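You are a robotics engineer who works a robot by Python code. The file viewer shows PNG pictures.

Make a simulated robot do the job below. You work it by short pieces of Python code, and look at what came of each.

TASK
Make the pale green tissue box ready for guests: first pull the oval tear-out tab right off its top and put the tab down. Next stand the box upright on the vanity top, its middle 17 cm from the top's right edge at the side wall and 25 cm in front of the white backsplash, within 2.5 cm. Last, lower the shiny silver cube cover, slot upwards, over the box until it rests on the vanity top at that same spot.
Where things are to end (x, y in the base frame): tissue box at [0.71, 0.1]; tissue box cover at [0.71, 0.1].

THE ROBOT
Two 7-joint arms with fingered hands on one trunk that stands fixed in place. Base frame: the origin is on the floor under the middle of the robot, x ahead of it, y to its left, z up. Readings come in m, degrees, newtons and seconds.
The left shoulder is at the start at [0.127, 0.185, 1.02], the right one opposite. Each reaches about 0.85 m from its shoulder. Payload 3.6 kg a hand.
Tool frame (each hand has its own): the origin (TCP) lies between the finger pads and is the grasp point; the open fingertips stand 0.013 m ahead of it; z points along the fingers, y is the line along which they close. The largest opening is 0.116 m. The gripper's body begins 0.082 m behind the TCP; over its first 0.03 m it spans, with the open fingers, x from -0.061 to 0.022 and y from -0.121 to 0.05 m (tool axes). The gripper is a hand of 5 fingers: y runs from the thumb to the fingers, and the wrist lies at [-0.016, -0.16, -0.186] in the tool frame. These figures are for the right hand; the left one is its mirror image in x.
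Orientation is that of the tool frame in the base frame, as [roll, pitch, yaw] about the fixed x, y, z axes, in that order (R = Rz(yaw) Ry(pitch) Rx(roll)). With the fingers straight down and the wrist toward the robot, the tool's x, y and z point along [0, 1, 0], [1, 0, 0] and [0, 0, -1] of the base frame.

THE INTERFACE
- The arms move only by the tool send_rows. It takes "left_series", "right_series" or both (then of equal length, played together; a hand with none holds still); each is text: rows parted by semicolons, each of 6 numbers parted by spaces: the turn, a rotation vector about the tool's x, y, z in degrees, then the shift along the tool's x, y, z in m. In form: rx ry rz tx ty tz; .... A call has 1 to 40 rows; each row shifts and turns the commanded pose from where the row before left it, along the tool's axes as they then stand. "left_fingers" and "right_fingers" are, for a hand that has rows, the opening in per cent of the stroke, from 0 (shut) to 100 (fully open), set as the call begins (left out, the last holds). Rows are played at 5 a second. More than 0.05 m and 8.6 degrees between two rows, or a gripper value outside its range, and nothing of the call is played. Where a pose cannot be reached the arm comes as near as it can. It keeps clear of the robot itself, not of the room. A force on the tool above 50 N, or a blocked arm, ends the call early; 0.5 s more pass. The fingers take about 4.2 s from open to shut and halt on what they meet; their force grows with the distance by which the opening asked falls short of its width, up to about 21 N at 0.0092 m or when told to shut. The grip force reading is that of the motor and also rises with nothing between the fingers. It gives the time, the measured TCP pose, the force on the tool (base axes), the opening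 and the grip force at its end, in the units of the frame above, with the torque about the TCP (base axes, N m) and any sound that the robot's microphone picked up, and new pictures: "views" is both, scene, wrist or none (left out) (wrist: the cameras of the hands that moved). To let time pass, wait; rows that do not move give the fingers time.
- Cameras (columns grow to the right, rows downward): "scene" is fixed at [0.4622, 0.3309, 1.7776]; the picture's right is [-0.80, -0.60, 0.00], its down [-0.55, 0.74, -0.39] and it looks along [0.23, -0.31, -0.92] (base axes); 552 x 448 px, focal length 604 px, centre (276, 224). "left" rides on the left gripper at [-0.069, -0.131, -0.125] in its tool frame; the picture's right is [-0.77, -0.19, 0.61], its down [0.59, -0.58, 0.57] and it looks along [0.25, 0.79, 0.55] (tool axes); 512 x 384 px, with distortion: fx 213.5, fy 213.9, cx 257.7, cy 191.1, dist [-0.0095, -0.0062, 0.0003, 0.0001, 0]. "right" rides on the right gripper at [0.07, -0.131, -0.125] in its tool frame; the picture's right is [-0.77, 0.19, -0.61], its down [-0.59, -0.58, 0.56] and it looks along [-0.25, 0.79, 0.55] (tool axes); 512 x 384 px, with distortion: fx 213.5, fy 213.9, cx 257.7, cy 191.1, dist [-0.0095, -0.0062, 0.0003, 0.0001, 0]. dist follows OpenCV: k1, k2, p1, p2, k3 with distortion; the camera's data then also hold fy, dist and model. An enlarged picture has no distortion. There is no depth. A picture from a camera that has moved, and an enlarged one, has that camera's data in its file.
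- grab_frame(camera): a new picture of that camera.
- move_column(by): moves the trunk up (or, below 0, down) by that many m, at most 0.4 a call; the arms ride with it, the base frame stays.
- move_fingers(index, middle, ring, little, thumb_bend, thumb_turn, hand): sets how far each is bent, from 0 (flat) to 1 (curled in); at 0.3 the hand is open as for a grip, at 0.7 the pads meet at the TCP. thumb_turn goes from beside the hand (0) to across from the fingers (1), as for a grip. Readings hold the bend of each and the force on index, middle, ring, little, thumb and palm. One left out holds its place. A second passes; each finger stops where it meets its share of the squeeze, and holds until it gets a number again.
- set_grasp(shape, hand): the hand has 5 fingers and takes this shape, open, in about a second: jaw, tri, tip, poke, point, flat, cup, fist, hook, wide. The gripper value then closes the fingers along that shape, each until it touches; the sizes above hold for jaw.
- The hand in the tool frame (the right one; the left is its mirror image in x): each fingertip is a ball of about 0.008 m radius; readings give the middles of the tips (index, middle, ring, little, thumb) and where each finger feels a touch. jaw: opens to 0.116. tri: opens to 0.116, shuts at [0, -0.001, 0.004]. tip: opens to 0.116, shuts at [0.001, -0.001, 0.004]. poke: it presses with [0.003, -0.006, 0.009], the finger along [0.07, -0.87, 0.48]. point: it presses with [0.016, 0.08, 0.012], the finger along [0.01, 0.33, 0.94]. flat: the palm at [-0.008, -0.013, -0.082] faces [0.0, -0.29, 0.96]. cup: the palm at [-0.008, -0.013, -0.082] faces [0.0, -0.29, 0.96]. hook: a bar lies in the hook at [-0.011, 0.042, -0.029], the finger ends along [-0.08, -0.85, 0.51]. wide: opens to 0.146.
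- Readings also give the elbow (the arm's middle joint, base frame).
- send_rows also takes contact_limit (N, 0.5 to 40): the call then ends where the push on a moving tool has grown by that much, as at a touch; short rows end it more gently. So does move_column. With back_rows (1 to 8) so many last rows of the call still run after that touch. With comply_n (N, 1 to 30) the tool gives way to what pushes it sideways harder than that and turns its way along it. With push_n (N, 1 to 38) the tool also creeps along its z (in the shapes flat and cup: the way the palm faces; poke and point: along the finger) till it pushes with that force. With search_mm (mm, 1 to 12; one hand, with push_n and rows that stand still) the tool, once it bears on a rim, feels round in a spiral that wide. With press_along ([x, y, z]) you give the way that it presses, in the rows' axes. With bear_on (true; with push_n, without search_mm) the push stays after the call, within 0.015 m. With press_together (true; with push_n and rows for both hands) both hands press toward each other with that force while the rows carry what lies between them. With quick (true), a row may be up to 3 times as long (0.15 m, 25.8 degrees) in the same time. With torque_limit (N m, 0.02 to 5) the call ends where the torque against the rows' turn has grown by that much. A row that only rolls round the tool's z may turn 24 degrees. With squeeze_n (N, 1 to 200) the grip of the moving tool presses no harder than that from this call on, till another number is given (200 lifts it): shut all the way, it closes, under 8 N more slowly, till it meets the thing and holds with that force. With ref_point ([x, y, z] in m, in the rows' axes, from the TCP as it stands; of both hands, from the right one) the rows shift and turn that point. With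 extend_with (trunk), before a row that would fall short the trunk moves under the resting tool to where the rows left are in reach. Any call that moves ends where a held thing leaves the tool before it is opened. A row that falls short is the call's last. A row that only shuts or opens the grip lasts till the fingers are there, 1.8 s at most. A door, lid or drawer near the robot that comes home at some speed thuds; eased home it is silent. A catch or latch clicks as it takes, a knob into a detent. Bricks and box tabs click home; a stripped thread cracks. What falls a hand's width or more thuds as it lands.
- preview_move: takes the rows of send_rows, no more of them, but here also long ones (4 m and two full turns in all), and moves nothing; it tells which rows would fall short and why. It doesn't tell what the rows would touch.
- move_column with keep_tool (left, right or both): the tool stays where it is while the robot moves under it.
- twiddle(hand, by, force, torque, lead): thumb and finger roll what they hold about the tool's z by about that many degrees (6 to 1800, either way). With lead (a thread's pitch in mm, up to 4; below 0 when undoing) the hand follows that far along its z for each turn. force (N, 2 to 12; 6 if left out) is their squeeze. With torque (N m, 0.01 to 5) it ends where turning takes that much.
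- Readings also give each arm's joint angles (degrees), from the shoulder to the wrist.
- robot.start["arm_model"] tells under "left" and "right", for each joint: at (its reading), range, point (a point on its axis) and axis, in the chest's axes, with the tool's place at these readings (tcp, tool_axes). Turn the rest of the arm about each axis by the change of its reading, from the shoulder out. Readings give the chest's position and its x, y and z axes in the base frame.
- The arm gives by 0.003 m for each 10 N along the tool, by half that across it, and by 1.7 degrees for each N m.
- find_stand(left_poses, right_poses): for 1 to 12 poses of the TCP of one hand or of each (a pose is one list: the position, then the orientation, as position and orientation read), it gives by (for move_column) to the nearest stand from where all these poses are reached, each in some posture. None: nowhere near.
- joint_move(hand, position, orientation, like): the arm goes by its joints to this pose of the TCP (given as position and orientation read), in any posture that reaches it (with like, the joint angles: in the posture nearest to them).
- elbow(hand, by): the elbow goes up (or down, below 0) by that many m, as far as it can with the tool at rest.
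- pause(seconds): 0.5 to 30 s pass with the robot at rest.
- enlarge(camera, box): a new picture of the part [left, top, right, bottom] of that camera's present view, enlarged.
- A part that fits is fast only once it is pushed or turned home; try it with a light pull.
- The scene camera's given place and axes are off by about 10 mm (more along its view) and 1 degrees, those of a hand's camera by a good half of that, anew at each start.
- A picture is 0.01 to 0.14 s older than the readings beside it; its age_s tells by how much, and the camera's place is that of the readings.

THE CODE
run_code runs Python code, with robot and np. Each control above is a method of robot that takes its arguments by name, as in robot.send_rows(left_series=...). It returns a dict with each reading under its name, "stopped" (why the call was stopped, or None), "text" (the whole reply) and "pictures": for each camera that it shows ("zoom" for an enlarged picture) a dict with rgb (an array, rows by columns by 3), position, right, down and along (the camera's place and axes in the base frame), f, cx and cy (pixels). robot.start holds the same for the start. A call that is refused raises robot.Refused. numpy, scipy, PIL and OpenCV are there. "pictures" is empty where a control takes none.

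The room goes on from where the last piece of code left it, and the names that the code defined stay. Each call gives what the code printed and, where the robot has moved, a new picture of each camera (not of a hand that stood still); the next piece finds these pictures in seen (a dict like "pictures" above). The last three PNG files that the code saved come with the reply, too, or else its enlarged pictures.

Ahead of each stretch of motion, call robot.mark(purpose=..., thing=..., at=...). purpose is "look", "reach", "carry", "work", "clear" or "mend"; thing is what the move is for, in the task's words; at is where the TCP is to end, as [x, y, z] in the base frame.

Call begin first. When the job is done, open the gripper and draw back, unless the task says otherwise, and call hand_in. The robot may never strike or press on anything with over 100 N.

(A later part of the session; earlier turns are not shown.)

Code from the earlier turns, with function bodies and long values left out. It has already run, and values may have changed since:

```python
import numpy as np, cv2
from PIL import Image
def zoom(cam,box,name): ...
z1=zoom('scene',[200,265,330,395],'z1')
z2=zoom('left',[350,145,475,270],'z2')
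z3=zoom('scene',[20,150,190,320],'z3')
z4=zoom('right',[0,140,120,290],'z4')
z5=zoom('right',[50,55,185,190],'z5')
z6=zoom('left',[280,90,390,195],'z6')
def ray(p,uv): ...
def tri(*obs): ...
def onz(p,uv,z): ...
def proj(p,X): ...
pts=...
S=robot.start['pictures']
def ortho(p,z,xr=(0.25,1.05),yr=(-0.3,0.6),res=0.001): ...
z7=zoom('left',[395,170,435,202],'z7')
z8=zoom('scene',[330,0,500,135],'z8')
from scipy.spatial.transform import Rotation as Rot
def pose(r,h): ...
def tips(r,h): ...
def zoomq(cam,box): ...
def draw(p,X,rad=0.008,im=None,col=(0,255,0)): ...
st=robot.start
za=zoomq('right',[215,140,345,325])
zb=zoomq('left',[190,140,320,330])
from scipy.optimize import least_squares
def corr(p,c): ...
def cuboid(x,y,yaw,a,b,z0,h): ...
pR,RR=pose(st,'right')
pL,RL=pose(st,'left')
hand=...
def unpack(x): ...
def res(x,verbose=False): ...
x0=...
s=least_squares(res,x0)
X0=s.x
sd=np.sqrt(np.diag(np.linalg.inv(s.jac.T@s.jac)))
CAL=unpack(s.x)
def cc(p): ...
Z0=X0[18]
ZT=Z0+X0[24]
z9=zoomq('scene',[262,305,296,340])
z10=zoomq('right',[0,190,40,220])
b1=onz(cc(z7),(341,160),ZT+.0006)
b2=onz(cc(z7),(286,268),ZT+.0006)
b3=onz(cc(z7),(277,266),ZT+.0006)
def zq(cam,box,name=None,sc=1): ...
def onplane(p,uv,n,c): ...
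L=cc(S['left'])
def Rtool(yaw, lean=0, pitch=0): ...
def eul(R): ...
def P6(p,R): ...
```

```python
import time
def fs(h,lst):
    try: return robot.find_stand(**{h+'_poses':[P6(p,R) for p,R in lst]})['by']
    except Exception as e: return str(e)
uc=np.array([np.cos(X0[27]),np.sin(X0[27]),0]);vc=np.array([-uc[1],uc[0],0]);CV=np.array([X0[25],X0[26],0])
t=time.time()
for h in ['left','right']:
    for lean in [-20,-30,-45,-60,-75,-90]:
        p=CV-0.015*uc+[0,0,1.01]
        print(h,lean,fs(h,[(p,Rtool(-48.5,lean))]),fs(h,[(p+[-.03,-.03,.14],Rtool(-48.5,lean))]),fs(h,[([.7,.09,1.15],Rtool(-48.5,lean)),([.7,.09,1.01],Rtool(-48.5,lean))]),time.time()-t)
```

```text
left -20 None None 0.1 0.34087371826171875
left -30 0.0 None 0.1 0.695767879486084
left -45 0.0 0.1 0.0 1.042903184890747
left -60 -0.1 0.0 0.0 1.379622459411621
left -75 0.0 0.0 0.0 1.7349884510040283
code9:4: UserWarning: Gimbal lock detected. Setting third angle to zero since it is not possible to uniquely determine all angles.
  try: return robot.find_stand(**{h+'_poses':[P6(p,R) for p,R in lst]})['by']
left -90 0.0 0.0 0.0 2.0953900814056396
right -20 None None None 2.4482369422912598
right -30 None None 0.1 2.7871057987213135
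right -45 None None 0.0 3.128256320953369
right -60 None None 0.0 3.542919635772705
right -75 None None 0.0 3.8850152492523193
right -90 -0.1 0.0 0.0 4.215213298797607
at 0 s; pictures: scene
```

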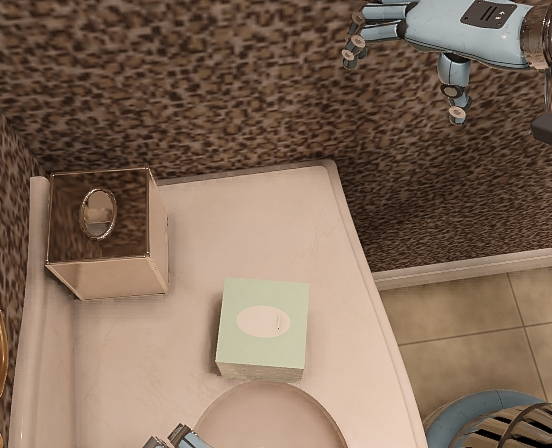

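```python
from scipy.spatial.transform import Slerp, RotationSpline
from scipy.interpolate import CubicSpline, PchipInterpolator
ub=np.array([np.cos(X0[21]),np.sin(X0[21]),0]);vb=np.array([-ub[1],ub[0],0]);BX=np.array([X0[19],X0[20],0]);EZ=np.array([0,0,1.])
def path(ws,step=0.03,rot=6.,n=None,ease=True):
    ps=np.array([w[0] for w in ws],float);Rs=Rot.from_matrix([w[1] for w in ws])
    d=[max(np.linalg.norm(ps[i+1]-ps[i])/step,np.degrees((Rs[i].inv()*Rs[i+1]).magnitude())/rot,1e-3) for i in range(len(ws)-1)]
    T=np.r_[0,np.cumsum(d)]
    if n is None:n=max(2,int(np.ceil(T[-1]*(1.25 if ease else 1))))
    s=np.linspace(0,1,n+1)
    if ease: s=0.35*s+0.65*(3*s**2-2*s**3)
    t=np.clip(s*T[-1],0,T[-1])
    pp=PchipInterpolator(T,ps)(t)
    rv=np.array([(Rs[0].inv()*r).as_rotvec() for r in Rs])
    rr=(Rs[0]*Rot.from_rotvec(PchipInterpolator(T,rv)(t))).as_matrix()
    return list(zip(pp,rr))
def rows(pl):
    out=[]
    for (p,R),(q,Q) in zip(pl[:-1],pl[1:]):
        out.append(' '.join('%.5f'%v for v in np.r_[np.degrees(Rot.from_matrix(R.T@Q).as_rotvec()),R.T@(q-p)]))
    return '; '.join(out)
YB=np.degrees(X0[21]);YC=np.degrees(X0[27])
LIP=np.array([.5763,.1662,ZT])
for ln in [-60,-75]:
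    g=BX-0.035*vb+0.965*EZ;Rg=Rtool(YB,ln)
    tg=np.array([.71,.1,.965])-0.035*uc
    pl=path([pose(st,'right'),(g-0.06*vb+.02*EZ,Rg),(g,Rg)],n=15)+path([(g,Rg),(tg,Rtool(YC-90,ln))],n=15)[1:]
    r=robot.preview_move(right_series=rows(pl));print(ln,r['text'])
for ln in [0,10,20]:
    pl=path([pose(st,'left'),(LIP+.08*EZ,Rtool(YB,ln)),(LIP+.013*EZ,Rtool(YB,ln))],n=15)
    r=robot.preview_move(left_series=rows(pl));print(ln,r['text'])
print(r.keys())
```

```text
-60 every row is in reach
right fingertips at the last pose, as now bent (base frame): [[0.734, 0.032, 0.97], [0.726, 0.026, 0.953], [0.716, 0.017, 0.94], [0.697, 0.0, 0.937], [0.641, 0.128, 0.963]]
-75 every row is in reach
right fingertips at the last pose, as now bent (base frame): [[0.732, 0.031, 0.972], [0.729, 0.028, 0.954], [0.721, 0.022, 0.938], [0.704, 0.006, 0.927], [0.642, 0.129, 0.964]]
0 every row is in reach
left fingertips at the last pose, as now bent (base frame): [[0.635, 0.192, 1.01], [0.625, 0.208, 1.01], [0.616, 0.224, 1.015], [0.607, 0.237, 1.035], [0.518, 0.129, 1.011]]
10 every row is in reach
left fingertips at the last pose, as now bent (base frame): [[0.636, 0.192, 1.012], [0.626, 0.207, 1.008], [0.616, 0.223, 1.01], [0.606, 0.24, 1.027], [0.518, 0.129, 1.011]]
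20 every row is in reach
left fingertips at the last pose, as now bent (base frame): [[0.636, 0.191, 1.013], [0.626, 0.207, 1.007], [0.617, 0.222, 1.005], [0.605, 0.241, 1.018], [0.518, 0.128, 1.011]]
dict_keys(['stopped', 'text', 'every row is in reach', 'left fingertips at the last pose, as now bent (base frame)', 'pictures'])
at 0 s; pictures: scene
```

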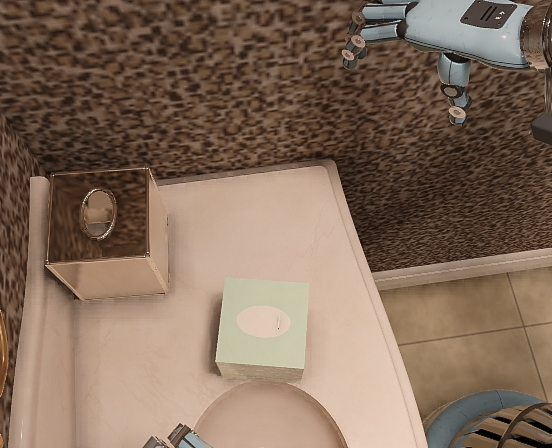

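```python
TG=np.array([.71,.1,0])
for ln,du in [(-30,-.015),(-35,-.005),(-35,-.015),(-40,-.005),(-40,-.02),(-45,-.02),(-55,-.03)]:
    Rg=Rtool(YC-90,ln);g=CV+du*uc+1.018*EZ
    pl=path([pose(st,'left'),(g-0.08*Rg[:,2],Rg)],n=8)+[(g,Rg),(g+.05*EZ+.02*vc-.01*uc,Rg),(g+.14*EZ+.05*vc-.03*uc,Rg),(TG+du*uc+1.158*EZ,Rg),(TG+du*uc+1.018*EZ,Rg)]
    r=robot.preview_move(left_series=rows(pl));print(ln,du,r['text'].split('left fingertips')[0])
```

```text
-30 -0.015 every row is in reach

-35 -0.005 every row is in reach

-35 -0.015 every row is in reach

-40 -0.005 every row is in reach

-40 -0.02 every row is in reach

-45 -0.02 every row is in reach

-55 -0.03 every row is in reach
at 0 s; pictures: scene
```

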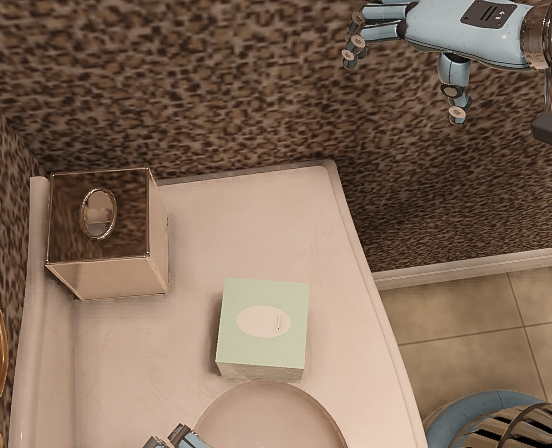

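```python
HP=np.array([[.02,.097,0],[-.04,.097,-.03],[-.061,.085,-.04],[-.061,.05,-.11],[-.061,-.09,-.13],[0,-.091,0],[.07,-.131,-.125],[-.016,-.16,-.186],[-.066,-.16,-.186],[-.016,-.12,-.23]])
def check(pl,h):
    Hs=HP*([1,1,1] if h=='right' else [-1,1,1])
    A=np.array([p+Hs@R.T for p,R in pl])
    print(h,'side wall gap',((.85-(A[...,0]-A[...,1]))/1.414).min(1).round(3),'back',((1.19-A[...,0]-A[...,1])/1.414).min().round(3),'zmin',A[...,2].min().round(3))
    return A
RgB=Rtool(YB,-78);gB=BX-0.039*vb+0.966*EZ
RgT=Rtool(YB,5)
plR=path([pose(st,'right'),(gB-0.10*vb-0.015*ub+.07*EZ,Rtool(YB-5,-60)),(gB-0.05*RgB[:,2],RgB)],n=20)
plL=path([pose(st,'left'),(LIP+.055*EZ,RgT)],n=20)
A=check(plR,'right');B=check(plL,'left')
print(np.linalg.norm(A[:,:,None]-B[:,None],axis=-1).min((1,2)))
pv=robot.preview_move(left_series=rows(plL),right_series=rows(plR));print(pv['text'])
assert 'every row is in reach' in pv['text'] and ((.85-(A[...,0]-A[...,1]))/1.414).min()>.012
robot.mark(purpose='reach',thing='tissue box',at=[float(v) for v in gB])
r=robot.set_grasp(shape='wide',hand='right');print(r['stopped'],r['right_wrist_force'],r['right_fingertips'])
r=robot.set_grasp(shape='tip',hand='left');print(r['stopped'],r['left_fingertips'])
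r=robot.send_rows(left_series=rows(plL),right_series=rows(plR),left_fingers=18);print(r['text'])
```

```text
right side wall gap [0.019 0.018 0.016 0.015 0.014 0.014 0.016 0.013 0.012 0.012 0.013 0.017 0.022 0.02  0.015 0.013 0.013 0.015 0.019 0.022 0.025] back 0.222 zmin 0.925
left side wall gap [0.424 0.42  0.415 0.409 0.401 0.393 0.384 0.375 0.365 0.355 0.344 0.334 0.325 0.315 0.306 0.298 0.29  0.284 0.278 0.273 0.27 ] back 0.146 zmin 1.056
[0.3142 0.3121 0.3092 0.3055 0.301  0.2957 0.2895 0.2823 0.2742 0.2652 0.247  0.2249 0.2033 0.1827 0.1636 0.1461 0.1295 0.1151 0.1037 0.0957 0.0908]
every row is in reach
left fingertips at the last pose, as now bent (base frame): [[0.636, 0.192, 1.052], [0.626, 0.208, 1.051], [0.616, 0.224, 1.054], [0.606, 0.239, 1.073], [0.518, 0.129, 1.053]]
right fingertips at the last pose, as now bent (base frame): [[0.691, 0.142, 0.984], [0.693, 0.139, 0.965], [0.698, 0.131, 0.949], [0.71, 0.112, 0.937], [0.58, 0.069, 0.975]]
Traceback (most recent call last):
  File "code12", line 15, in <module>
    assert 'every row is in reach' in pv['text'] and ((.85-(A[...,0]-A[...,1]))/1.414).min()>.012
           ^^^^^^^^^^^^^^^^^^^^^^^^^^^^^^^^^^^^^^^^^^^^^^^^^^^^^^^^^^^^^^^^^^^^^^^^^^^^^^^^^^^^^^
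AssertionError
at 0 s; pictures: scene
```

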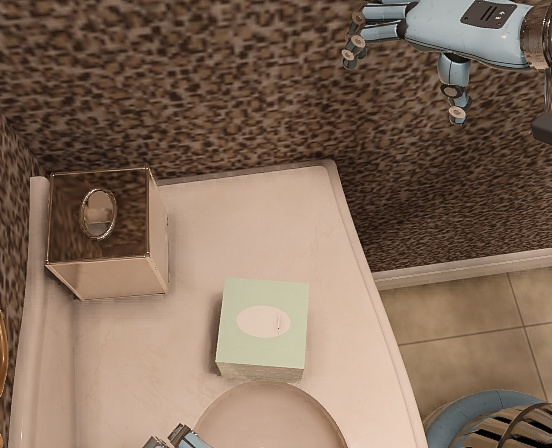

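```python
plR=path([pose(st,'right'),(gB-0.075*vb-0.02*ub+.085*EZ,Rtool(YB-12,-52)),(gB-0.03*RgB[:,2]+.005*EZ,Rtool(YB-2,-75)),(gB,RgB)],n=22)
plL=path([pose(st,'left'),(LIP+.055*EZ,RgT)],n=22)
A=check(plR,'right');B=check(plL,'left')
print(np.linalg.norm(A[:,:,None]-B[:,None],axis=-1).min((1,2)))
FT=np.array([[.009,.081,-.002],[-.028,.081,-.005],[-.044,.081,-.025],[0,-.081,-.002]])
def boxdist(X):
    q=np.abs(np.stack([(X-BX)@ub,(X-BX)@vb,X[...,2]-(Z0+.061)],-1))-[.0555,.0555,.061]
    return np.linalg.norm(np.maximum(q,0),axis=-1)
dd=boxdist(np.array([p+FT@R.T for p,R in plR])).min(1);print(dd)
pv=robot.preview_move(left_series=rows(plL),right_series=rows(plR));print(pv['text'])
assert 'every row is in reach' in pv['text'] and ((.85-(A[...,0]-A[...,1]))/1.414).min()>.018 and dd.min()>.018
robot.mark(purpose='reach',thing='tissue box',at=[float(v) for v in gB])
r=robot.set_grasp(shape='wide',hand='right');print(r['stopped'],r['right_wrist_force'],r['right_fingertips'])
r=robot.set_grasp(shape='tip',hand='left');print(r['stopped'],r['left_fingertips'])
r=robot.send_rows(left_series=rows(plL),right_series=rows(plR),left_fingers=18);print(r['text'])
```

```text
right side wall gap [0.019 0.021 0.023 0.026 0.029 0.034 0.039 0.044 0.045 0.047 0.05  0.054 0.058 0.064 0.07  0.063 0.056 0.051 0.05  0.051 0.057 0.065 0.073] back 0.211 zmin 0.915
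left side wall gap [0.424 0.421 0.416 0.411 0.404 0.397 0.389 0.381 0.372 0.363 0.354 0.344 0.335 0.326 0.318 0.309 0.301 0.294 0.288 0.282 0.277 0.273 0.27 ] back 0.146 zmin 1.056
[0.3142 0.3088 0.3017 0.2932 0.2835 0.2731 0.2623 0.2512 0.2402 0.2293 0.2188 0.2088 0.1901 0.1706 0.153  0.1384 0.1261 0.1151 0.1052 0.0963 0.0876
 0.0799 0.0759]
[0.2913 0.2839 0.274  0.2617 0.2476 0.2319 0.215  0.1971 0.1787 0.1598 0.1409 0.1221 0.1037 0.086  0.0698 0.0565 0.0467 0.0406 0.0348 0.0295 0.025
 0.025  0.0255]
every row is in reach
left fingertips at the last pose, as now bent (base frame): [[0.636, 0.192, 1.052], [0.626, 0.208, 1.051], [0.616, 0.223, 1.054], [0.606, 0.238, 1.073], [0.518, 0.129, 1.053]]
right fingertips at the last pose, as now bent (base frame): [[0.666, 0.183, 0.973], [0.668, 0.18, 0.955], [0.672, 0.173, 0.938], [0.684, 0.153, 0.927], [0.554, 0.11, 0.965]]
None [-0.3, -0.9, -0.5] [[0.0087, 0.0805, -0.0046], [-0.0095, 0.0816, -0.0034], [-0.0276, 0.0814, -0.0091], [-0.0441, 0.0742, -0.0272], [-0.0007, -0.0801, -0.0024]]
None [[-0.0007, 0.0665, 0.0044], [0.0091, -0.0205, -0.0392], [0.0265, -0.0259, -0.0477], [0.0367, -0.0277, -0.0523], [0.0004, -0.0669, 0.0033]]
time_s: 6.8
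left_position: [0.5757, 0.1646, 1.0568]
left_orientation: [-179.9, 5.3, 121.8]
left_wrist_force: [-0.3, 0.3, 0.7]
left_torque: [0.01, -0.01, 0.0]
left_grip_width: 0.0158
left_grip_force: 0.1
left_shape: tip
left_bend: [0.63, 0.92, 0.95, 0.96, 0.66, 1.0]
left_finger forces: [0.1, 0.0, 0.0, 0.1, 0.1, 0.0]
left_fingertips: [[0.0, 0.0185, 0.005], [0.0088, -0.0213, -0.0415], [0.025, -0.0272, -0.0506], [0.0366, -0.0293, -0.0602], [-0.0022, -0.0178, 0.0054]]
left_joint angles: [129.5, 72.4, -73.8, 114.6, 76.0, -104.9, 97.7]
left_elbow: [0.3261, 0.3729, 1.1764]
right_position: [0.6142, 0.1421, 0.9641]
right_orientation: [-178.9, -77.8, 121.2]
right_wrist_force: [-0.1, -0.8, 0.1]
right_torque: [0.02, 0.0, 0.02]
right_grip_width: 0.1455
right_grip_force: 0.1
right_shape: wide
right_bend: [0.22, 0.23, 0.22, 0.19, 0.38, 0.97]
right_finger forces: [0.0, 0.0, 0.1, 0.0, 0.4, 0.0]
right_fingertips: [[0.0089, 0.0811, -0.0051], [-0.0096, 0.0813, -0.0054], [-0.028, 0.0814, -0.0096], [-0.0441, 0.0754, -0.0288], [-0.0007, -0.0801, -0.0024]]
right_touch: [-, -, -, -, [0.003, -0.0555, -0.016]]
right_joint angles: [67.9, 31.2, -26.1, 90.6, 91.7, -45.1, 48.6]
right_elbow: [0.3879, -0.2744, 0.8592]
left joints allow a turn about the tool's z of: [150.0, -80.0]
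right joints allow a turn about the tool's z of: [80.0, -60.0]
trunk travel left (down, up): [-0.199, 0.564]
chest position: [0.0825, 0.0005, 1.0062]
chest axes: [[0.9616, -0.0001, -0.2743], [0.0001, 1.0, 0.0], [0.2743, 0.0, 0.9616]]
at 7 s; pictures: scene, right, left
```

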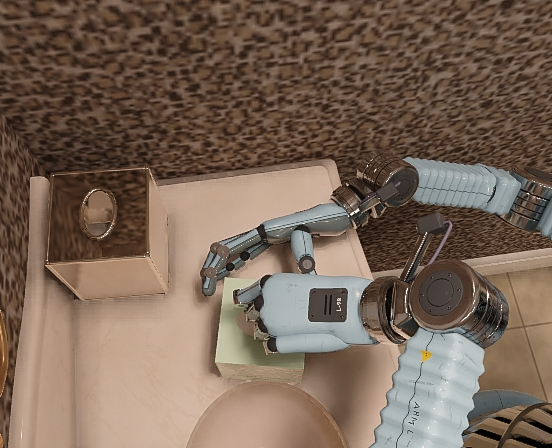

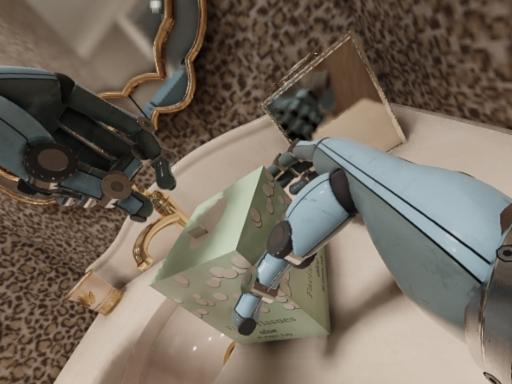

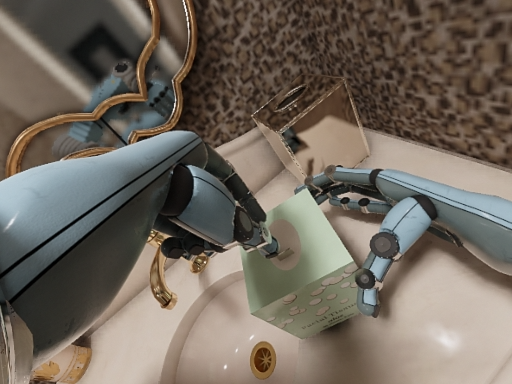

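```python
r1=r
y1=zq('left',[225,150,450,345],'a',2)
y2=zq('right',[120,130,360,350],'b',2)
y3=zq('scene',[190,200,370,390],'c',2)
Bm=cuboid(*X0[19:24],Z0,X0[24])
for k,v in Bm.items(): print(k,[ (2*proj(cc(p),v)).round() for p in (y1,y2,y3)])
```

```text
Ab [array([499., 326.]), array([798., 360.]), array([322., 486.])]
A [array([383., 143.]), array([591., 111.]), array([294., 364.])]
Bb [array([671., 591.]), array([824., 699.]), array([669., 512.])]
B [array([565., 422.]), array([491., 401.]), array([690., 394.])]
Cb [array([363., 732.]), array([501., 734.]), array([647., 868.])]
C [array([163., 630.]), array([187., 530.]), array([666., 796.])]
Db [array([275., 449.]), array([567., 443.]), array([283., 839.])]
D [array([113., 309.]), array([363., 257.]), array([247., 763.])]
at 7 s; pictures: a.png, b.png, c.png
```

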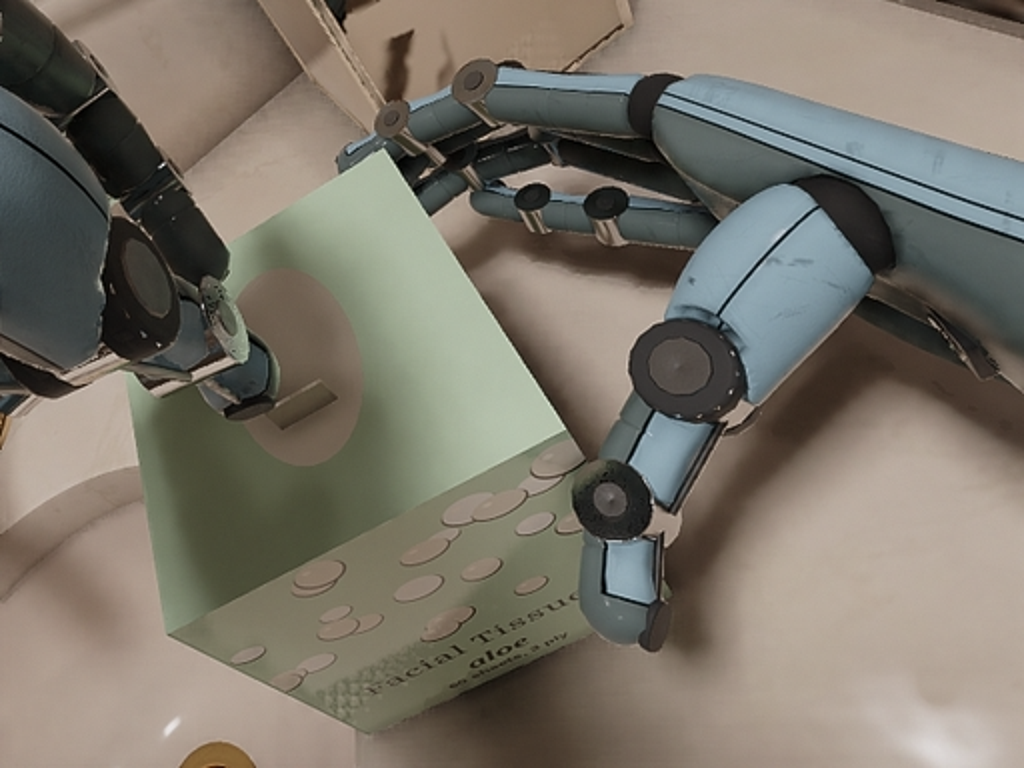

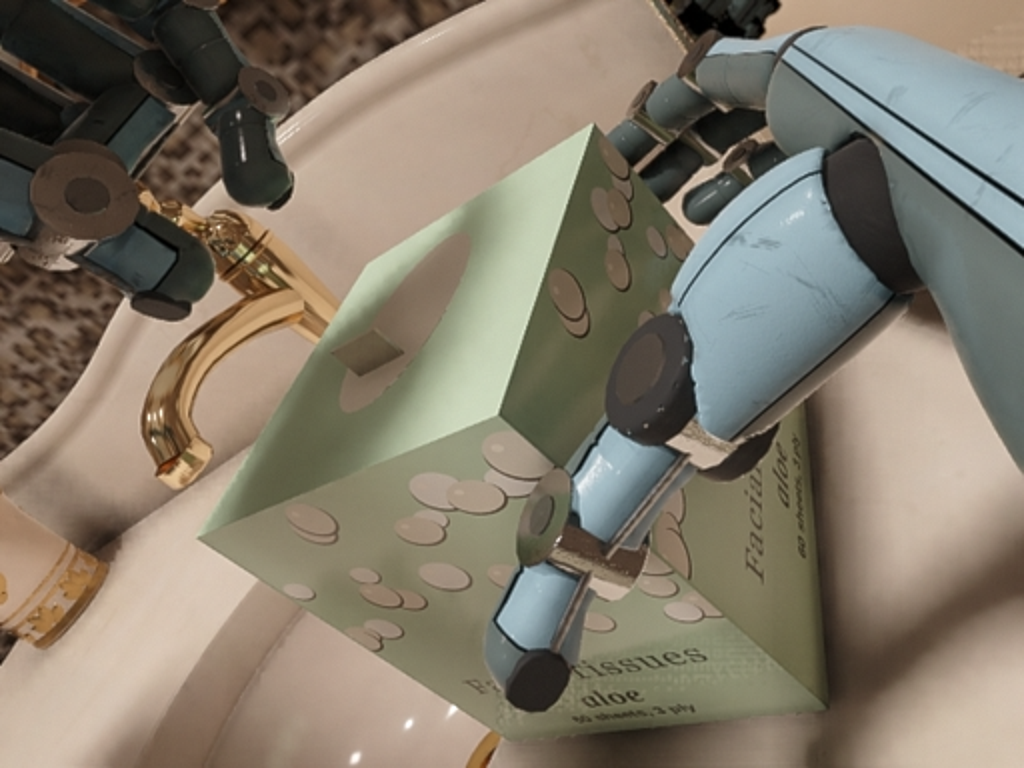

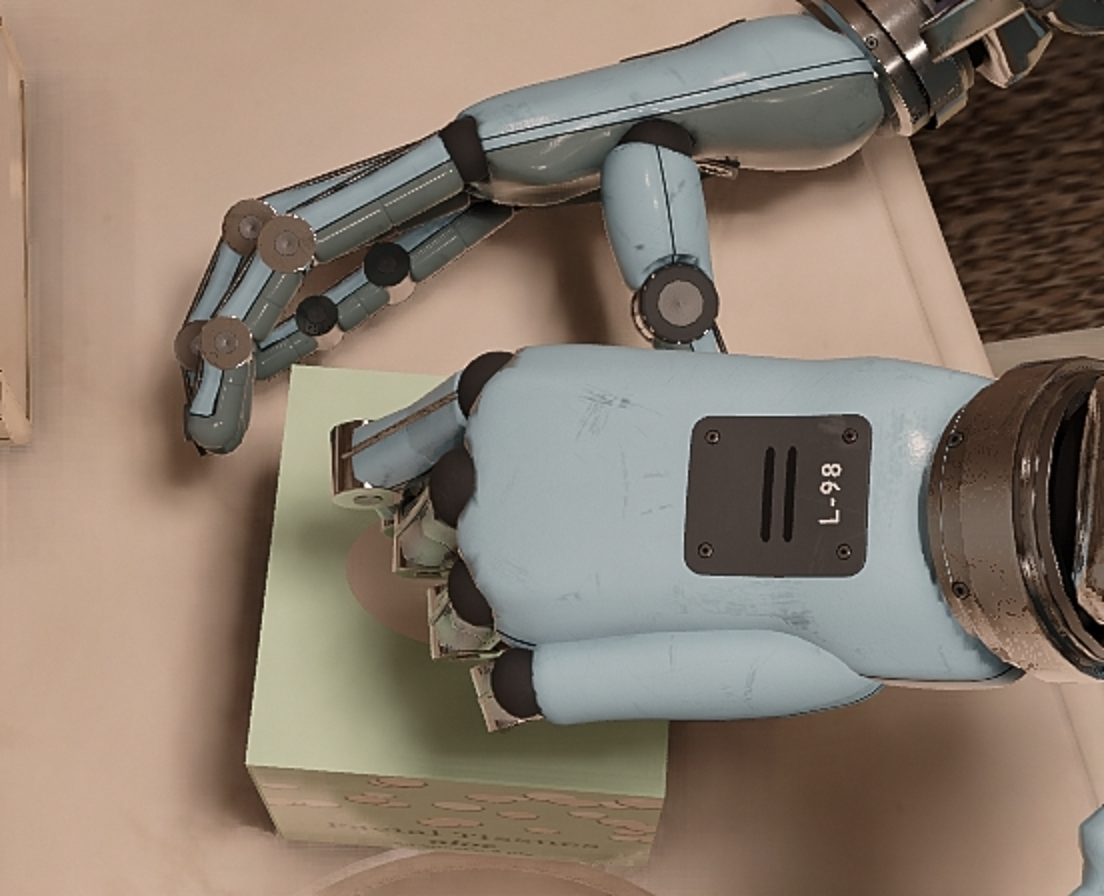

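```python
def show(r,hs=('left','right')):
    print('t',r['time_s'],'stopped',r['stopped'])
    for k,v in r.items():
        if k in('text','pictures','stopped','time_s','chest axes','chest position') or 'allow' in k or 'travel' in k or 'shape' in k: continue
        if (k.startswith('left') or k.startswith('right')) and not any(k.startswith(h) for h in hs): continue
        print(' ',k,v)
robot.mark(purpose='reach',thing='tissue box',at=[float(v) for v in gB])
r=robot.send_rows(right_series='0 0 0 0 -0.002 0; 0 0 0 0 0 0; 0 0 0 0 0 0; 0 0 0 0 0 0; 0 0 0 0 0 0; 0 0 0 0 0 0; 0 0 0 0 0 0; 0 0 0 0 0 0',right_fingers=0,squeeze_n=15);show(r)
r2=r
y4=zq('left',[225,180,370,345],'a',2)
y5=zq('right',[120,145,280,300],'b',2)
for k,v in Bm.items(): print(k,[ (2*proj(cc(p),v)).round() for p in (y4,y5)])
```

```text
t 9.6 stopped None
  left_position [0.5758, 0.1647, 1.0568]
  left_orientation [-179.9, 5.3, 121.7]
  left_wrist_force [-0.6, -0.2, 0.4]
  left_mean force [-0.11, 0.05, -0.01]
  left_torque [0.02, -0.01, -0.01]
  left_grip_width 0.0141
  left_grip_force 0.1
  left_bend [0.62, 0.92, 0.95, 0.96, 0.62, 1.0]
  left_finger forces [0.0, 0.0, 0.0, 0.0, 0.0, 0.0]
  left_fingertips [[0.0, 0.0185, 0.005], [0.0088, -0.0194, -0.0413], [0.025, -0.0272, -0.0506], [0.0366, -0.0293, -0.0602], [-0.0004, -0.0207, 0.0051]]
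  left_joint angles [129.5, 72.5, -73.7, 114.6, 76.0, -104.9, 97.6]
  left_elbow [0.3261, 0.3729, 1.1764]
  right_position [0.6115, 0.141, 0.9647]
  right_orientation [-178.9, -77.8, 121.2]
  right_wrist_force [-0.1, 0.0, -0.4]
  right_mean force [0.31, -0.11, 0.18]
  right_torque [0.0, 0.0, 0.02]
  right_grip_width 0.0824
  right_grip_force 14.6
  right_bend [0.48, 0.46, 0.36, 0.47, 0.37, 0.99]
  right_finger forces [0.3, 0.2, 0.0, 0.0, 0.4, 0.0]
  right_fingertips [[0.0084, 0.0396, 0.0051], [-0.01, 0.0435, 0.0046], [-0.0268, 0.0578, -0.0001], [-0.0433, 0.0433, -0.0166], [0.0002, -0.0554, 0.0049]]
  right_touch [[0.0084, 0.033, 0.0081], None, None, None, [0.0014, -0.0533, 0.0129]]
  right_joint angles [67.6, 31.5, -26.1, 91.4, 91.5, -45.1, 49.3]
  right_elbow [0.3846, -0.2798, 0.8616]
Ab [array([690., 249.]), array([1117.,  437.])]
A [array([550.,  30.]), array([826.,  86.])]
Bb [array([897., 566.]), array([1154.,  910.])]
B [array([770., 364.]), array([689., 491.])]
Cb [array([528., 736.]), array([699., 964.])]
C [array([288., 613.]), array([260., 675.])]
Db [array([422., 397.]), array([791., 555.])]
D [array([228., 229.]), array([504., 292.])]
at 10 s; pictures: scene, right, left, a.png, b.png
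```

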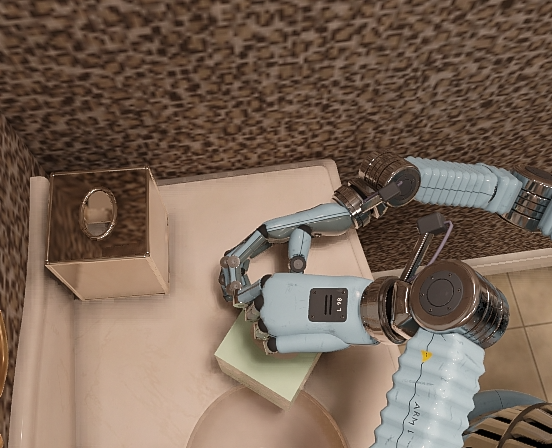

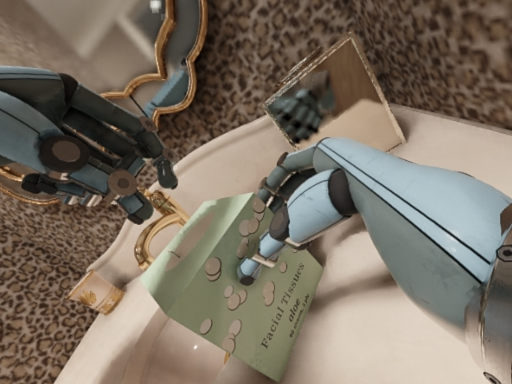

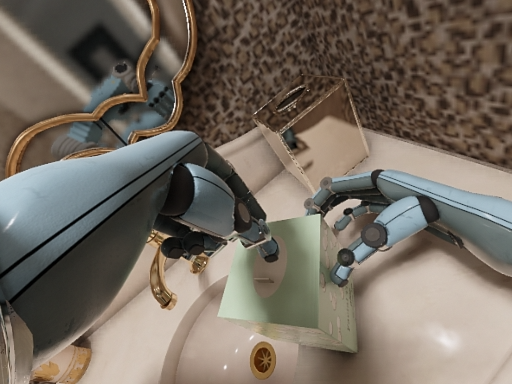

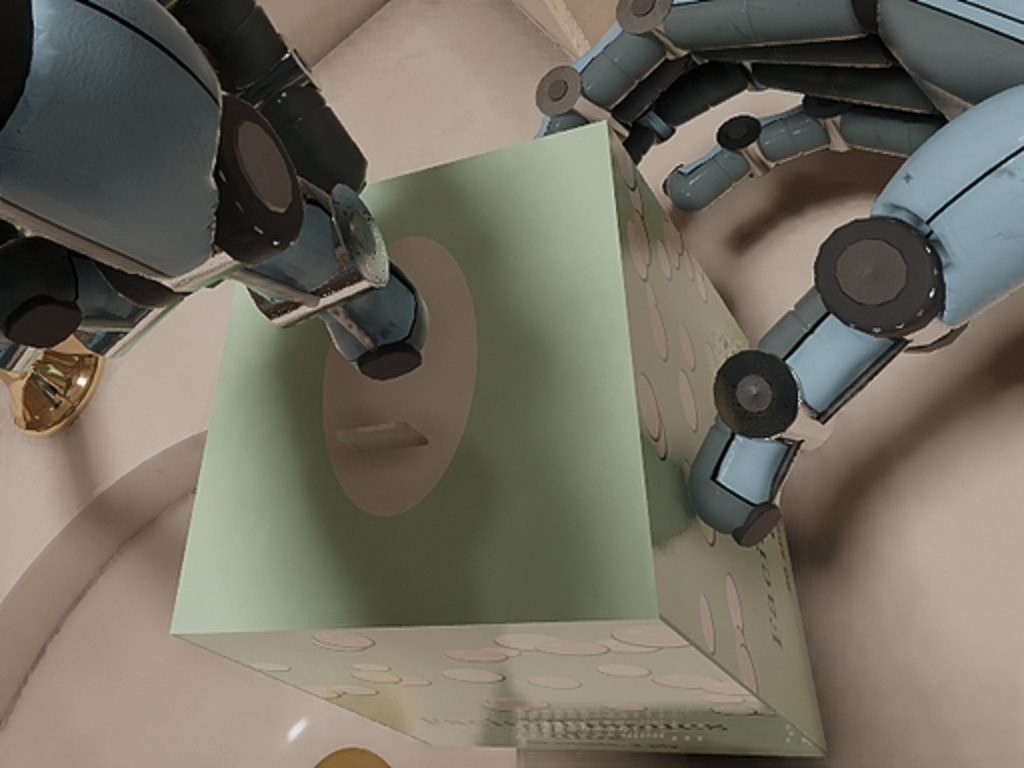

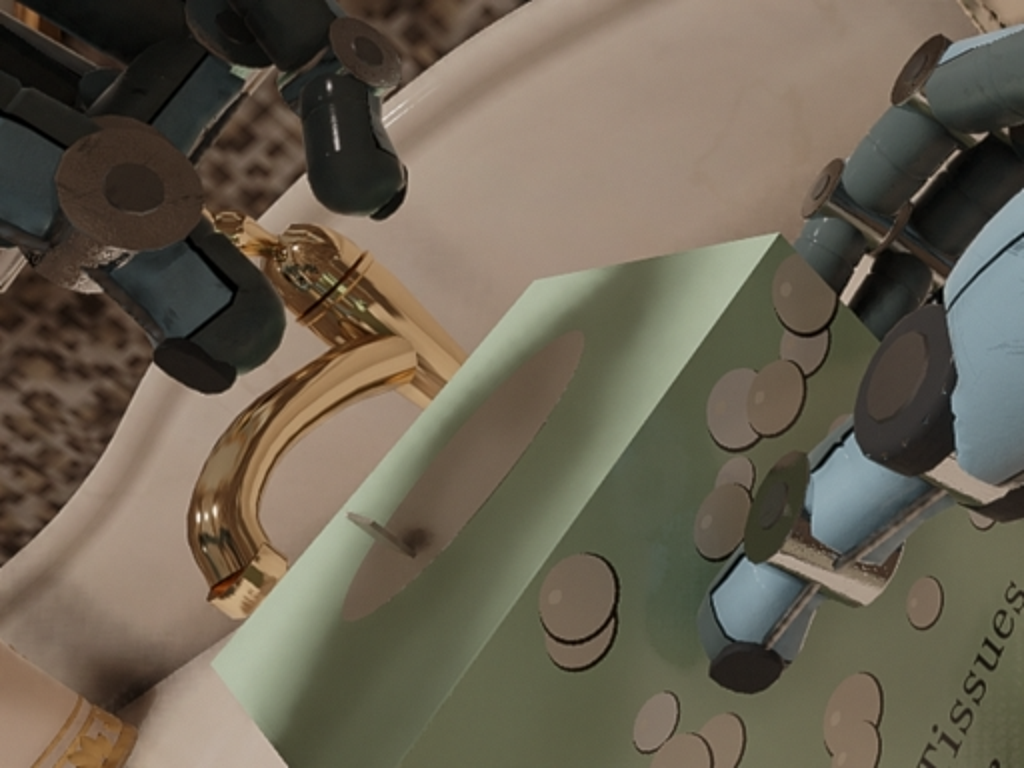

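```python
y6=zq('scene',[190,230,370,420],'c',2)
y7=zq('left',[205,200,370,365],'a',2)
y8=zq('right',[130,175,340,384],'b',2)
for uv in [(608,121),(659,618),(171,634)]: print(onz(cc(y4),np.array(uv)/2,ZT))
g=robot.grab_frame(camera='left');print(g['text'][:1500])
```

```text
[0.6359 0.1387 1.0007]
[0.5291 0.117  1.0007]
[0.507  0.2234 1.0007]
taken
at 10 s; pictures: c.png, a.png, b.png
```

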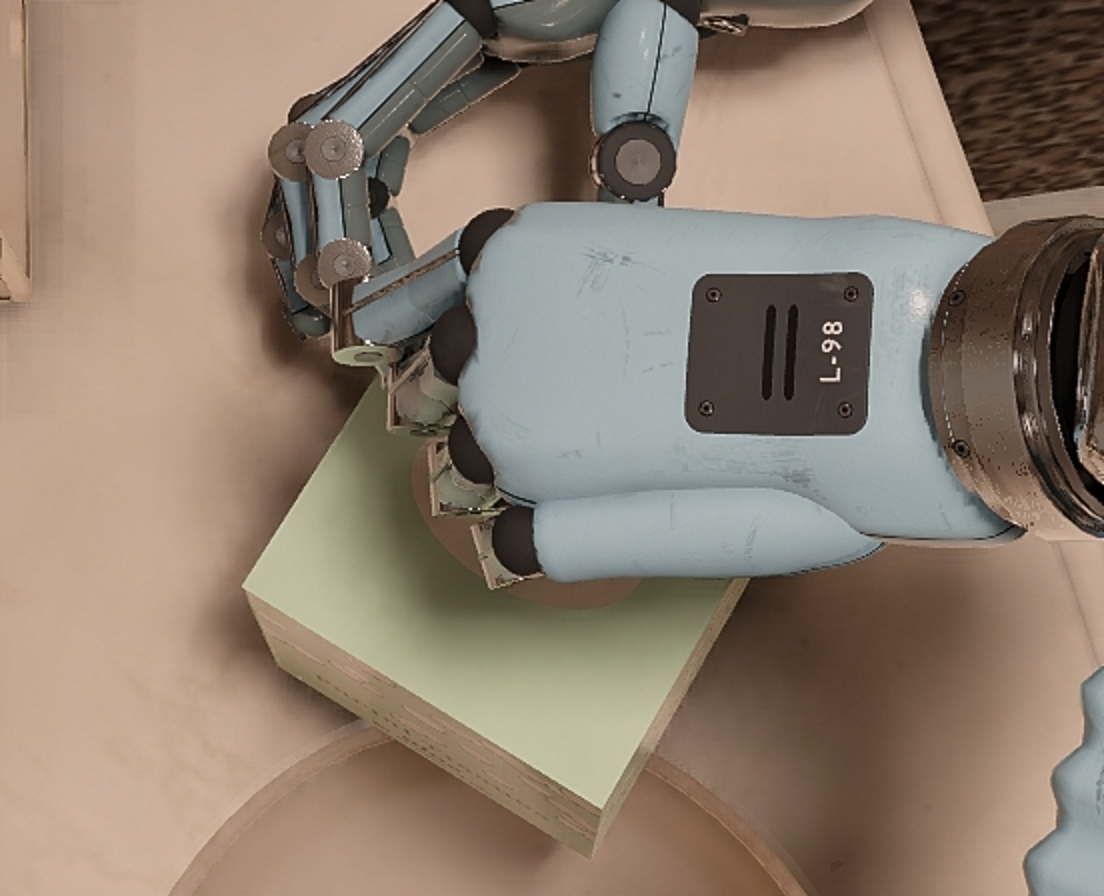

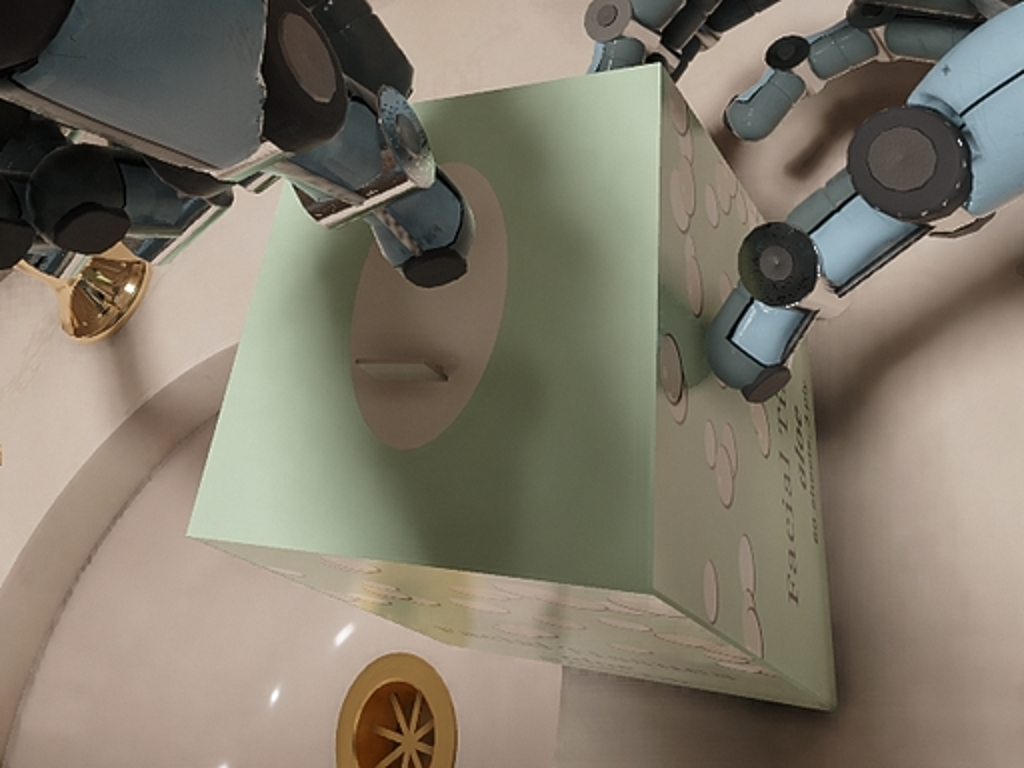

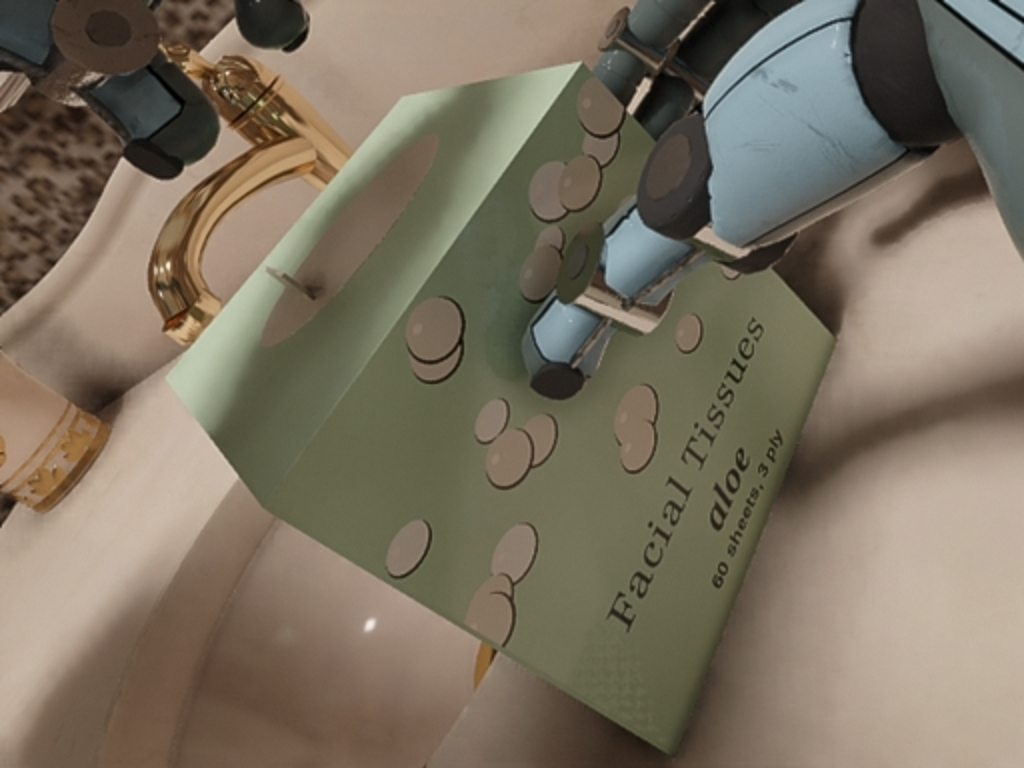

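```python
H=lambda a:np.array(a)/2
obs1={'A':[(y1,H((384,148))),(y2,H((592,123))),(y3,H((292,365)))],'B':[(y1,H((567,430))),(y2,H((499,415)))],'C':[(y1,H((166,635))),(y2,H((197,538))),(y3,H((666,796)))],
 'D':[(y2,H((368,265))),(y3,H((246,763)))],'Bb':[(y2,H((828,707)))],'Cb':[(y1,H((366,734))),(y2,H((506,741))),(y3,H((647,866)))]}
obs2={'A':[(y7,H((661,63))),(y8,H((581,60)))],'B':[(y7,H((655,593))),(y8,H((263,509)))],'C':[(y7,H((187,535))),(y8,H((167,379))),(y6,H((602,810)))],
 'D':[(y8,H((403,96))),(y6,H((243,587)))],'Bb':[(y7,H((836,711))),(y8,H((672,756)))],'Ab':[(y8,H((837,340)))],'Cb':[(y6,H((593,858)))],'Db':[(y6,H((277,663)))]}
def res2(x,verbose=False):
    r=list(res(x[:43]));C=unpack(x)
    for i,ob in enumerate([obs1,obs2]):
        B=cuboid(*x[43+3*i:46+3*i],x[22],x[23],x[18],x[24])
        for k,v in ob.items():
            for p,uv in v:
                e=proj(corr(p,C[p['cam']]),B[k])-uv;r+=list(e/1.2)
                if verbose:print(i,k,p['cam'],e)
    return np.array(r)
s=least_squares(res2,np.r_[X0,X0[19:22],.565,.185,.1]);X1=s.x;res2(X1,True)
sd=np.sqrt(np.diag(np.linalg.inv(s.jac.T@s.jac)))
CAL=unpack(X1);print(s.cost,CAL);print(X1[18:31]);print(sd[18:31]);print(X1[43:],np.degrees(X1[[21,27,45,48]]))
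Z0=X1[18];ZT=Z0+X1[24]
B2=cuboid(*X1[46:49],X1[22],X1[23],Z0,X1[24]);p,R=pose(r2,'right')
for k in 'ABCD': print(k,R.T@(np.r_[B2[k][:2],.965]-p))
print([onz(cc(y7),H(uv),ZT) for uv in [(447,381),(383,378)]])
print('rim',[np.linalg.norm(onz(cc(y6),H(uv),Z0)[:2]-X1[46:48]) for uv in [(360,720),(650,757)]],np.linalg.norm(onz(cc(S['scene']),(275,380),Z0)[:2]-X1[46:48]))
```

```text
0 A left [-0.8537 -0.1164]
0 A right [ 1.5991 -0.9666]
0 A scene [0.8504 0.3238]
0 B left [-0.6009 -0.8722]
0 B right [-0.0775 -0.2244]
0 C left [0.5251 0.0616]
0 C right [-1.2513 -0.4181]
0 C scene [0.2661 0.4606]
0 D right [-0.1632 -1.2741]
0 D scene [0.8975 0.4603]
0 Bb right [-0.1289  0.7872]
0 Cb left [ 0.7601 -0.1758]
0 Cb right [ 0.3278 -0.5203]
0 Cb scene [-0.1068  0.5619]
1 A left [-0.2076 -1.0301]
1 A right [1.1551 0.9159]
1 B left [-0.468   0.5659]
1 B right [ 0.2774 -0.0325]
1 C left [-0.0232  0.3927]
1 C right [-0.7578 -0.86  ]
1 C scene [ 0.4552 -0.8503]
1 D right [0.3311 0.148 ]
1 D scene [-0.0038 -0.5921]
1 Bb left [ 0.5433 -0.6174]
1 Bb right [-0.6715  0.2402]
1 Ab right [-0.518  -0.4842]
1 Cb scene [-0.8432  0.6735]
1 Db scene [0.7993 0.7867]
24.998664977964346 {'scene': array([ 0.0005, -0.0034,  0.0194,  0.0029,  0.0039, -0.0049]), 'left': array([-0.0041,  0.0013,  0.0013, -0.0118,  0.0053, -0.0031]), 'right': array([-0.0041,  0.0009, -0.0097, -0.0099,  0.0015, -0.0015])}
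[0.8734 0.5913 0.1768 0.5632 0.1114 0.1112 0.1239 0.8444 0.1992 0.7242 0.128  0.1275 0.1635]
[0.0013 0.0011 0.0006 0.0024 0.0004 0.0004 0.0008 0.0013 0.0008 0.0046 0.0009 0.0009 0.0011]
[0.591  0.177  0.5643 0.5657 0.1861 0.1006] [32.2667 41.4956 32.3309  5.7631]
A [-0.0022  0.0104 -0.0118]
B [ 0.0079 -0.0893  0.0369]
C [ 0.0291 -0.0397  0.134 ]
D [0.019  0.06   0.0854]
[array([0.5463, 0.1758, 0.9973]), array([0.5452, 0.1929, 0.9973])]
rim [np.float64(0.06217766557699423), np.float64(0.059531445224553316)] 0.031805861510951945
at 10 s; pictures: none, as the robot has not moved
```

```python
def frame(yaw):
    a=np.radians(yaw);return np.array([np.cos(a),np.sin(a),0]),np.array([-np.sin(a),np.cos(a),0])
YB=np.degrees(X1[48]);ub,vb=frame(YB);BX=np.r_[X1[46:48],0]
RgB=Rtool(YB,-84);gB=BX-0.014*ub-0.0365*vb+0.962*EZ
robot.mark(purpose='mend',thing='tissue box',at=[float(v) for v in gB])
r=robot.move_fingers(hand='right',index=.16,middle=.16,ring=.16,little=.16,thumb_bend=.37);show(r,['right'])
```

```text
t 11.6 stopped None
  right_position [0.6125, 0.1425, 0.9654]
  right_orientation [-178.9, -77.8, 121.1]
  right_wrist_force [1.0, 0.3, -1.6]
  right_mean force [-0.12, -0.24, 0.11]
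  right_torque [-0.02, 0.0, 0.0]
  right_grip_width 0.0989
  right_grip_force 0.1
  right_bend [0.37, 0.34, 0.25, 0.48, 0.37, 0.99]
  right_finger forces [0.0, 0.1, 0.0, 0.0, 0.0, 0.0]
  right_fingertips [[0.0085, 0.0549, 0.0016], [-0.0115, 0.0608, 0.004], [-0.0294, 0.0747, -0.0052], [-0.0444, 0.0443, -0.0157], [-0.0019, -0.0578, 0.0051]]
  right_joint angles [67.7, 31.5, -26.1, 91.3, 91.5, -45.1, 49.2]
  right_elbow [0.3845, -0.2786, 0.862]
at 12 s; pictures: scene, right, left
```

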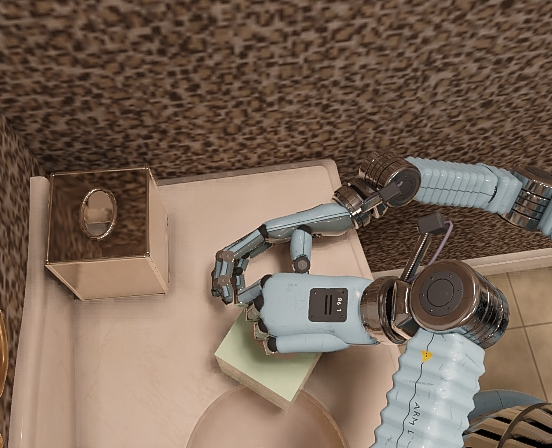

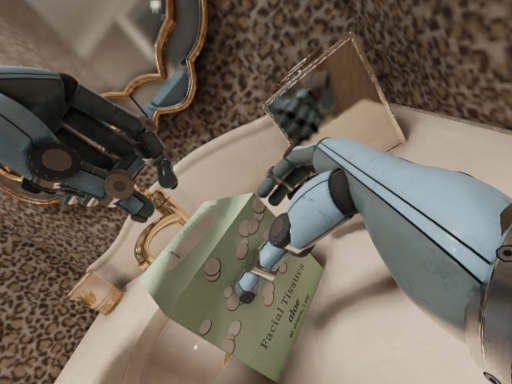

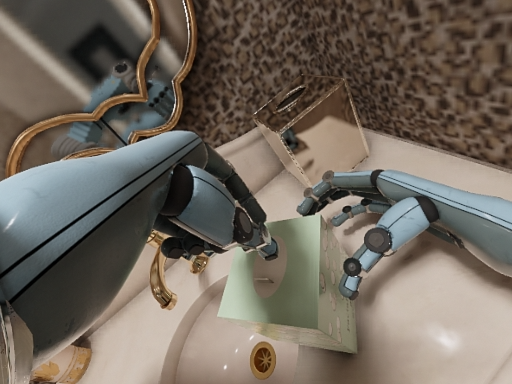

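```python
LIP=BX-0.0195*ub+ZT*EZ;print(LIP)
RgT=Rtool(YB,3)
p,R=pose(r,'right')
pre=gB-0.04*RgB[:,2]
plR=path([(p,R),((p+pre)/2-0.008*vb,Rtool(YB+13,-81)),(pre,RgB)],n=8)
plL=path([pose(r,'left'),(LIP+.045*EZ,RgT)],n=8)
def boxdist(X):
    q=np.abs(np.stack([(X-BX)@ub,(X-BX)@vb,X[...,2]-(Z0+.062)],-1))-[.0557,.0557,.062]
    return np.linalg.norm(np.maximum(q,0),axis=-1)
FT=np.array(r['right_fingertips'])
dd=boxdist(np.array([p+FT@R.T for p,R in plR]));print(dd)
assert dd[1:].min()>.008
r=robot.send_rows(left_series=rows(plL),right_series=rows(plR));show(r)
y=zq('left',[205,140,440,375],'a',2)
```

```text
[0.5463 0.1841 0.9973]
[[0.0342 0.0403 0.0583 0.037  0.014 ]
 [0.0312 0.0372 0.0551 0.0329 0.0163]
 [0.0261 0.0321 0.0495 0.0275 0.0196]
 [0.0194 0.0253 0.0422 0.0249 0.0223]
 [0.0116 0.0176 0.0345 0.027  0.0229]
 [0.0072 0.0111 0.0292 0.0321 0.0217]
 [0.0123 0.012  0.0274 0.0369 0.0206]
 [0.0162 0.0159 0.0282 0.0397 0.0214]
 [0.0181 0.0178 0.0293 0.0408 0.0225]]
Traceback (most recent call last):
  File "code19", line 13, in <module>
    assert dd[1:].min()>.008
           ^^^^^^^^^^^^^^^^^
AssertionError
at 12 s; pictures: none, as the robot has not moved
```

```python
plR=path([(p,R),((p+pre)/2-0.016*vb,Rtool(YB+11,-81)),(pre,RgB)],n=8)
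dd=boxdist(np.array([p_+FT@R_.T for p_,R_ in plR]));print(dd.min(1))
assert dd[1:].min()>.012
r=robot.send_rows(left_series=rows(plL),right_series=rows(plR));show(r)
y=zq('left',[205,140,440,375],'a',2)
```

```text
[0.014  0.0181 0.0239 0.0227 0.0167 0.0134 0.0144 0.0165 0.0178]
t 13.8 stopped None
  left_position [0.5454, 0.1851, 1.0421]
  left_orientation [179.9, 2.7, 96.1]
  left_wrist_force [-0.2, -0.1, -0.4]
  left_torque [-0.03, 0.03, -0.01]
  left_grip_width 0.015
  left_grip_force 0.2
  left_bend [0.62, 0.92, 0.95, 0.96, 0.67, 1.0]
  left_finger forces [0.0, 0.1, 0.0, 0.0, 0.0, 0.1]
  left_fingertips [[0.0, 0.0185, 0.005], [0.0104, -0.0203, -0.0413], [0.025, -0.0272, -0.0506], [0.0366, -0.0293, -0.0602], [0.0004, -0.0216, 0.0052]]
  left_joint angles [122.6, 90.3, -67.3, 125.3, 81.5, -85.0, 71.9]
  left_elbow [0.2583, 0.4393, 1.1502]
  right_position [0.5589, 0.1074, 0.9667]
  right_orientation [178.9, -84.3, 96.6]
  right_wrist_force [-0.8, 0.0, -0.1]
  right_torque [-0.01, -0.01, 0.0]
  right_grip_width 0.1206
  right_grip_force 0.0
  right_bend [0.21, 0.2, 0.16, 0.36, 0.37, 0.99]
  right_finger forces [0.0, 0.1, 0.0, 0.0, 0.1, 0.0]
  right_fingertips [[0.0096, 0.0817, -0.0053], [-0.0104, 0.0891, -0.002], [-0.0309, 0.0929, -0.0108], [-0.0462, 0.0599, -0.0191], [-0.0002, -0.0517, 0.0061]]
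  right_joint angles [48.5, 26.3, -22.4, 127.9, 29.1, -52.2, 103.3]
  right_elbow [0.3114, -0.2828, 0.777]
at 14 s; pictures: scene, right, left, a.png
```

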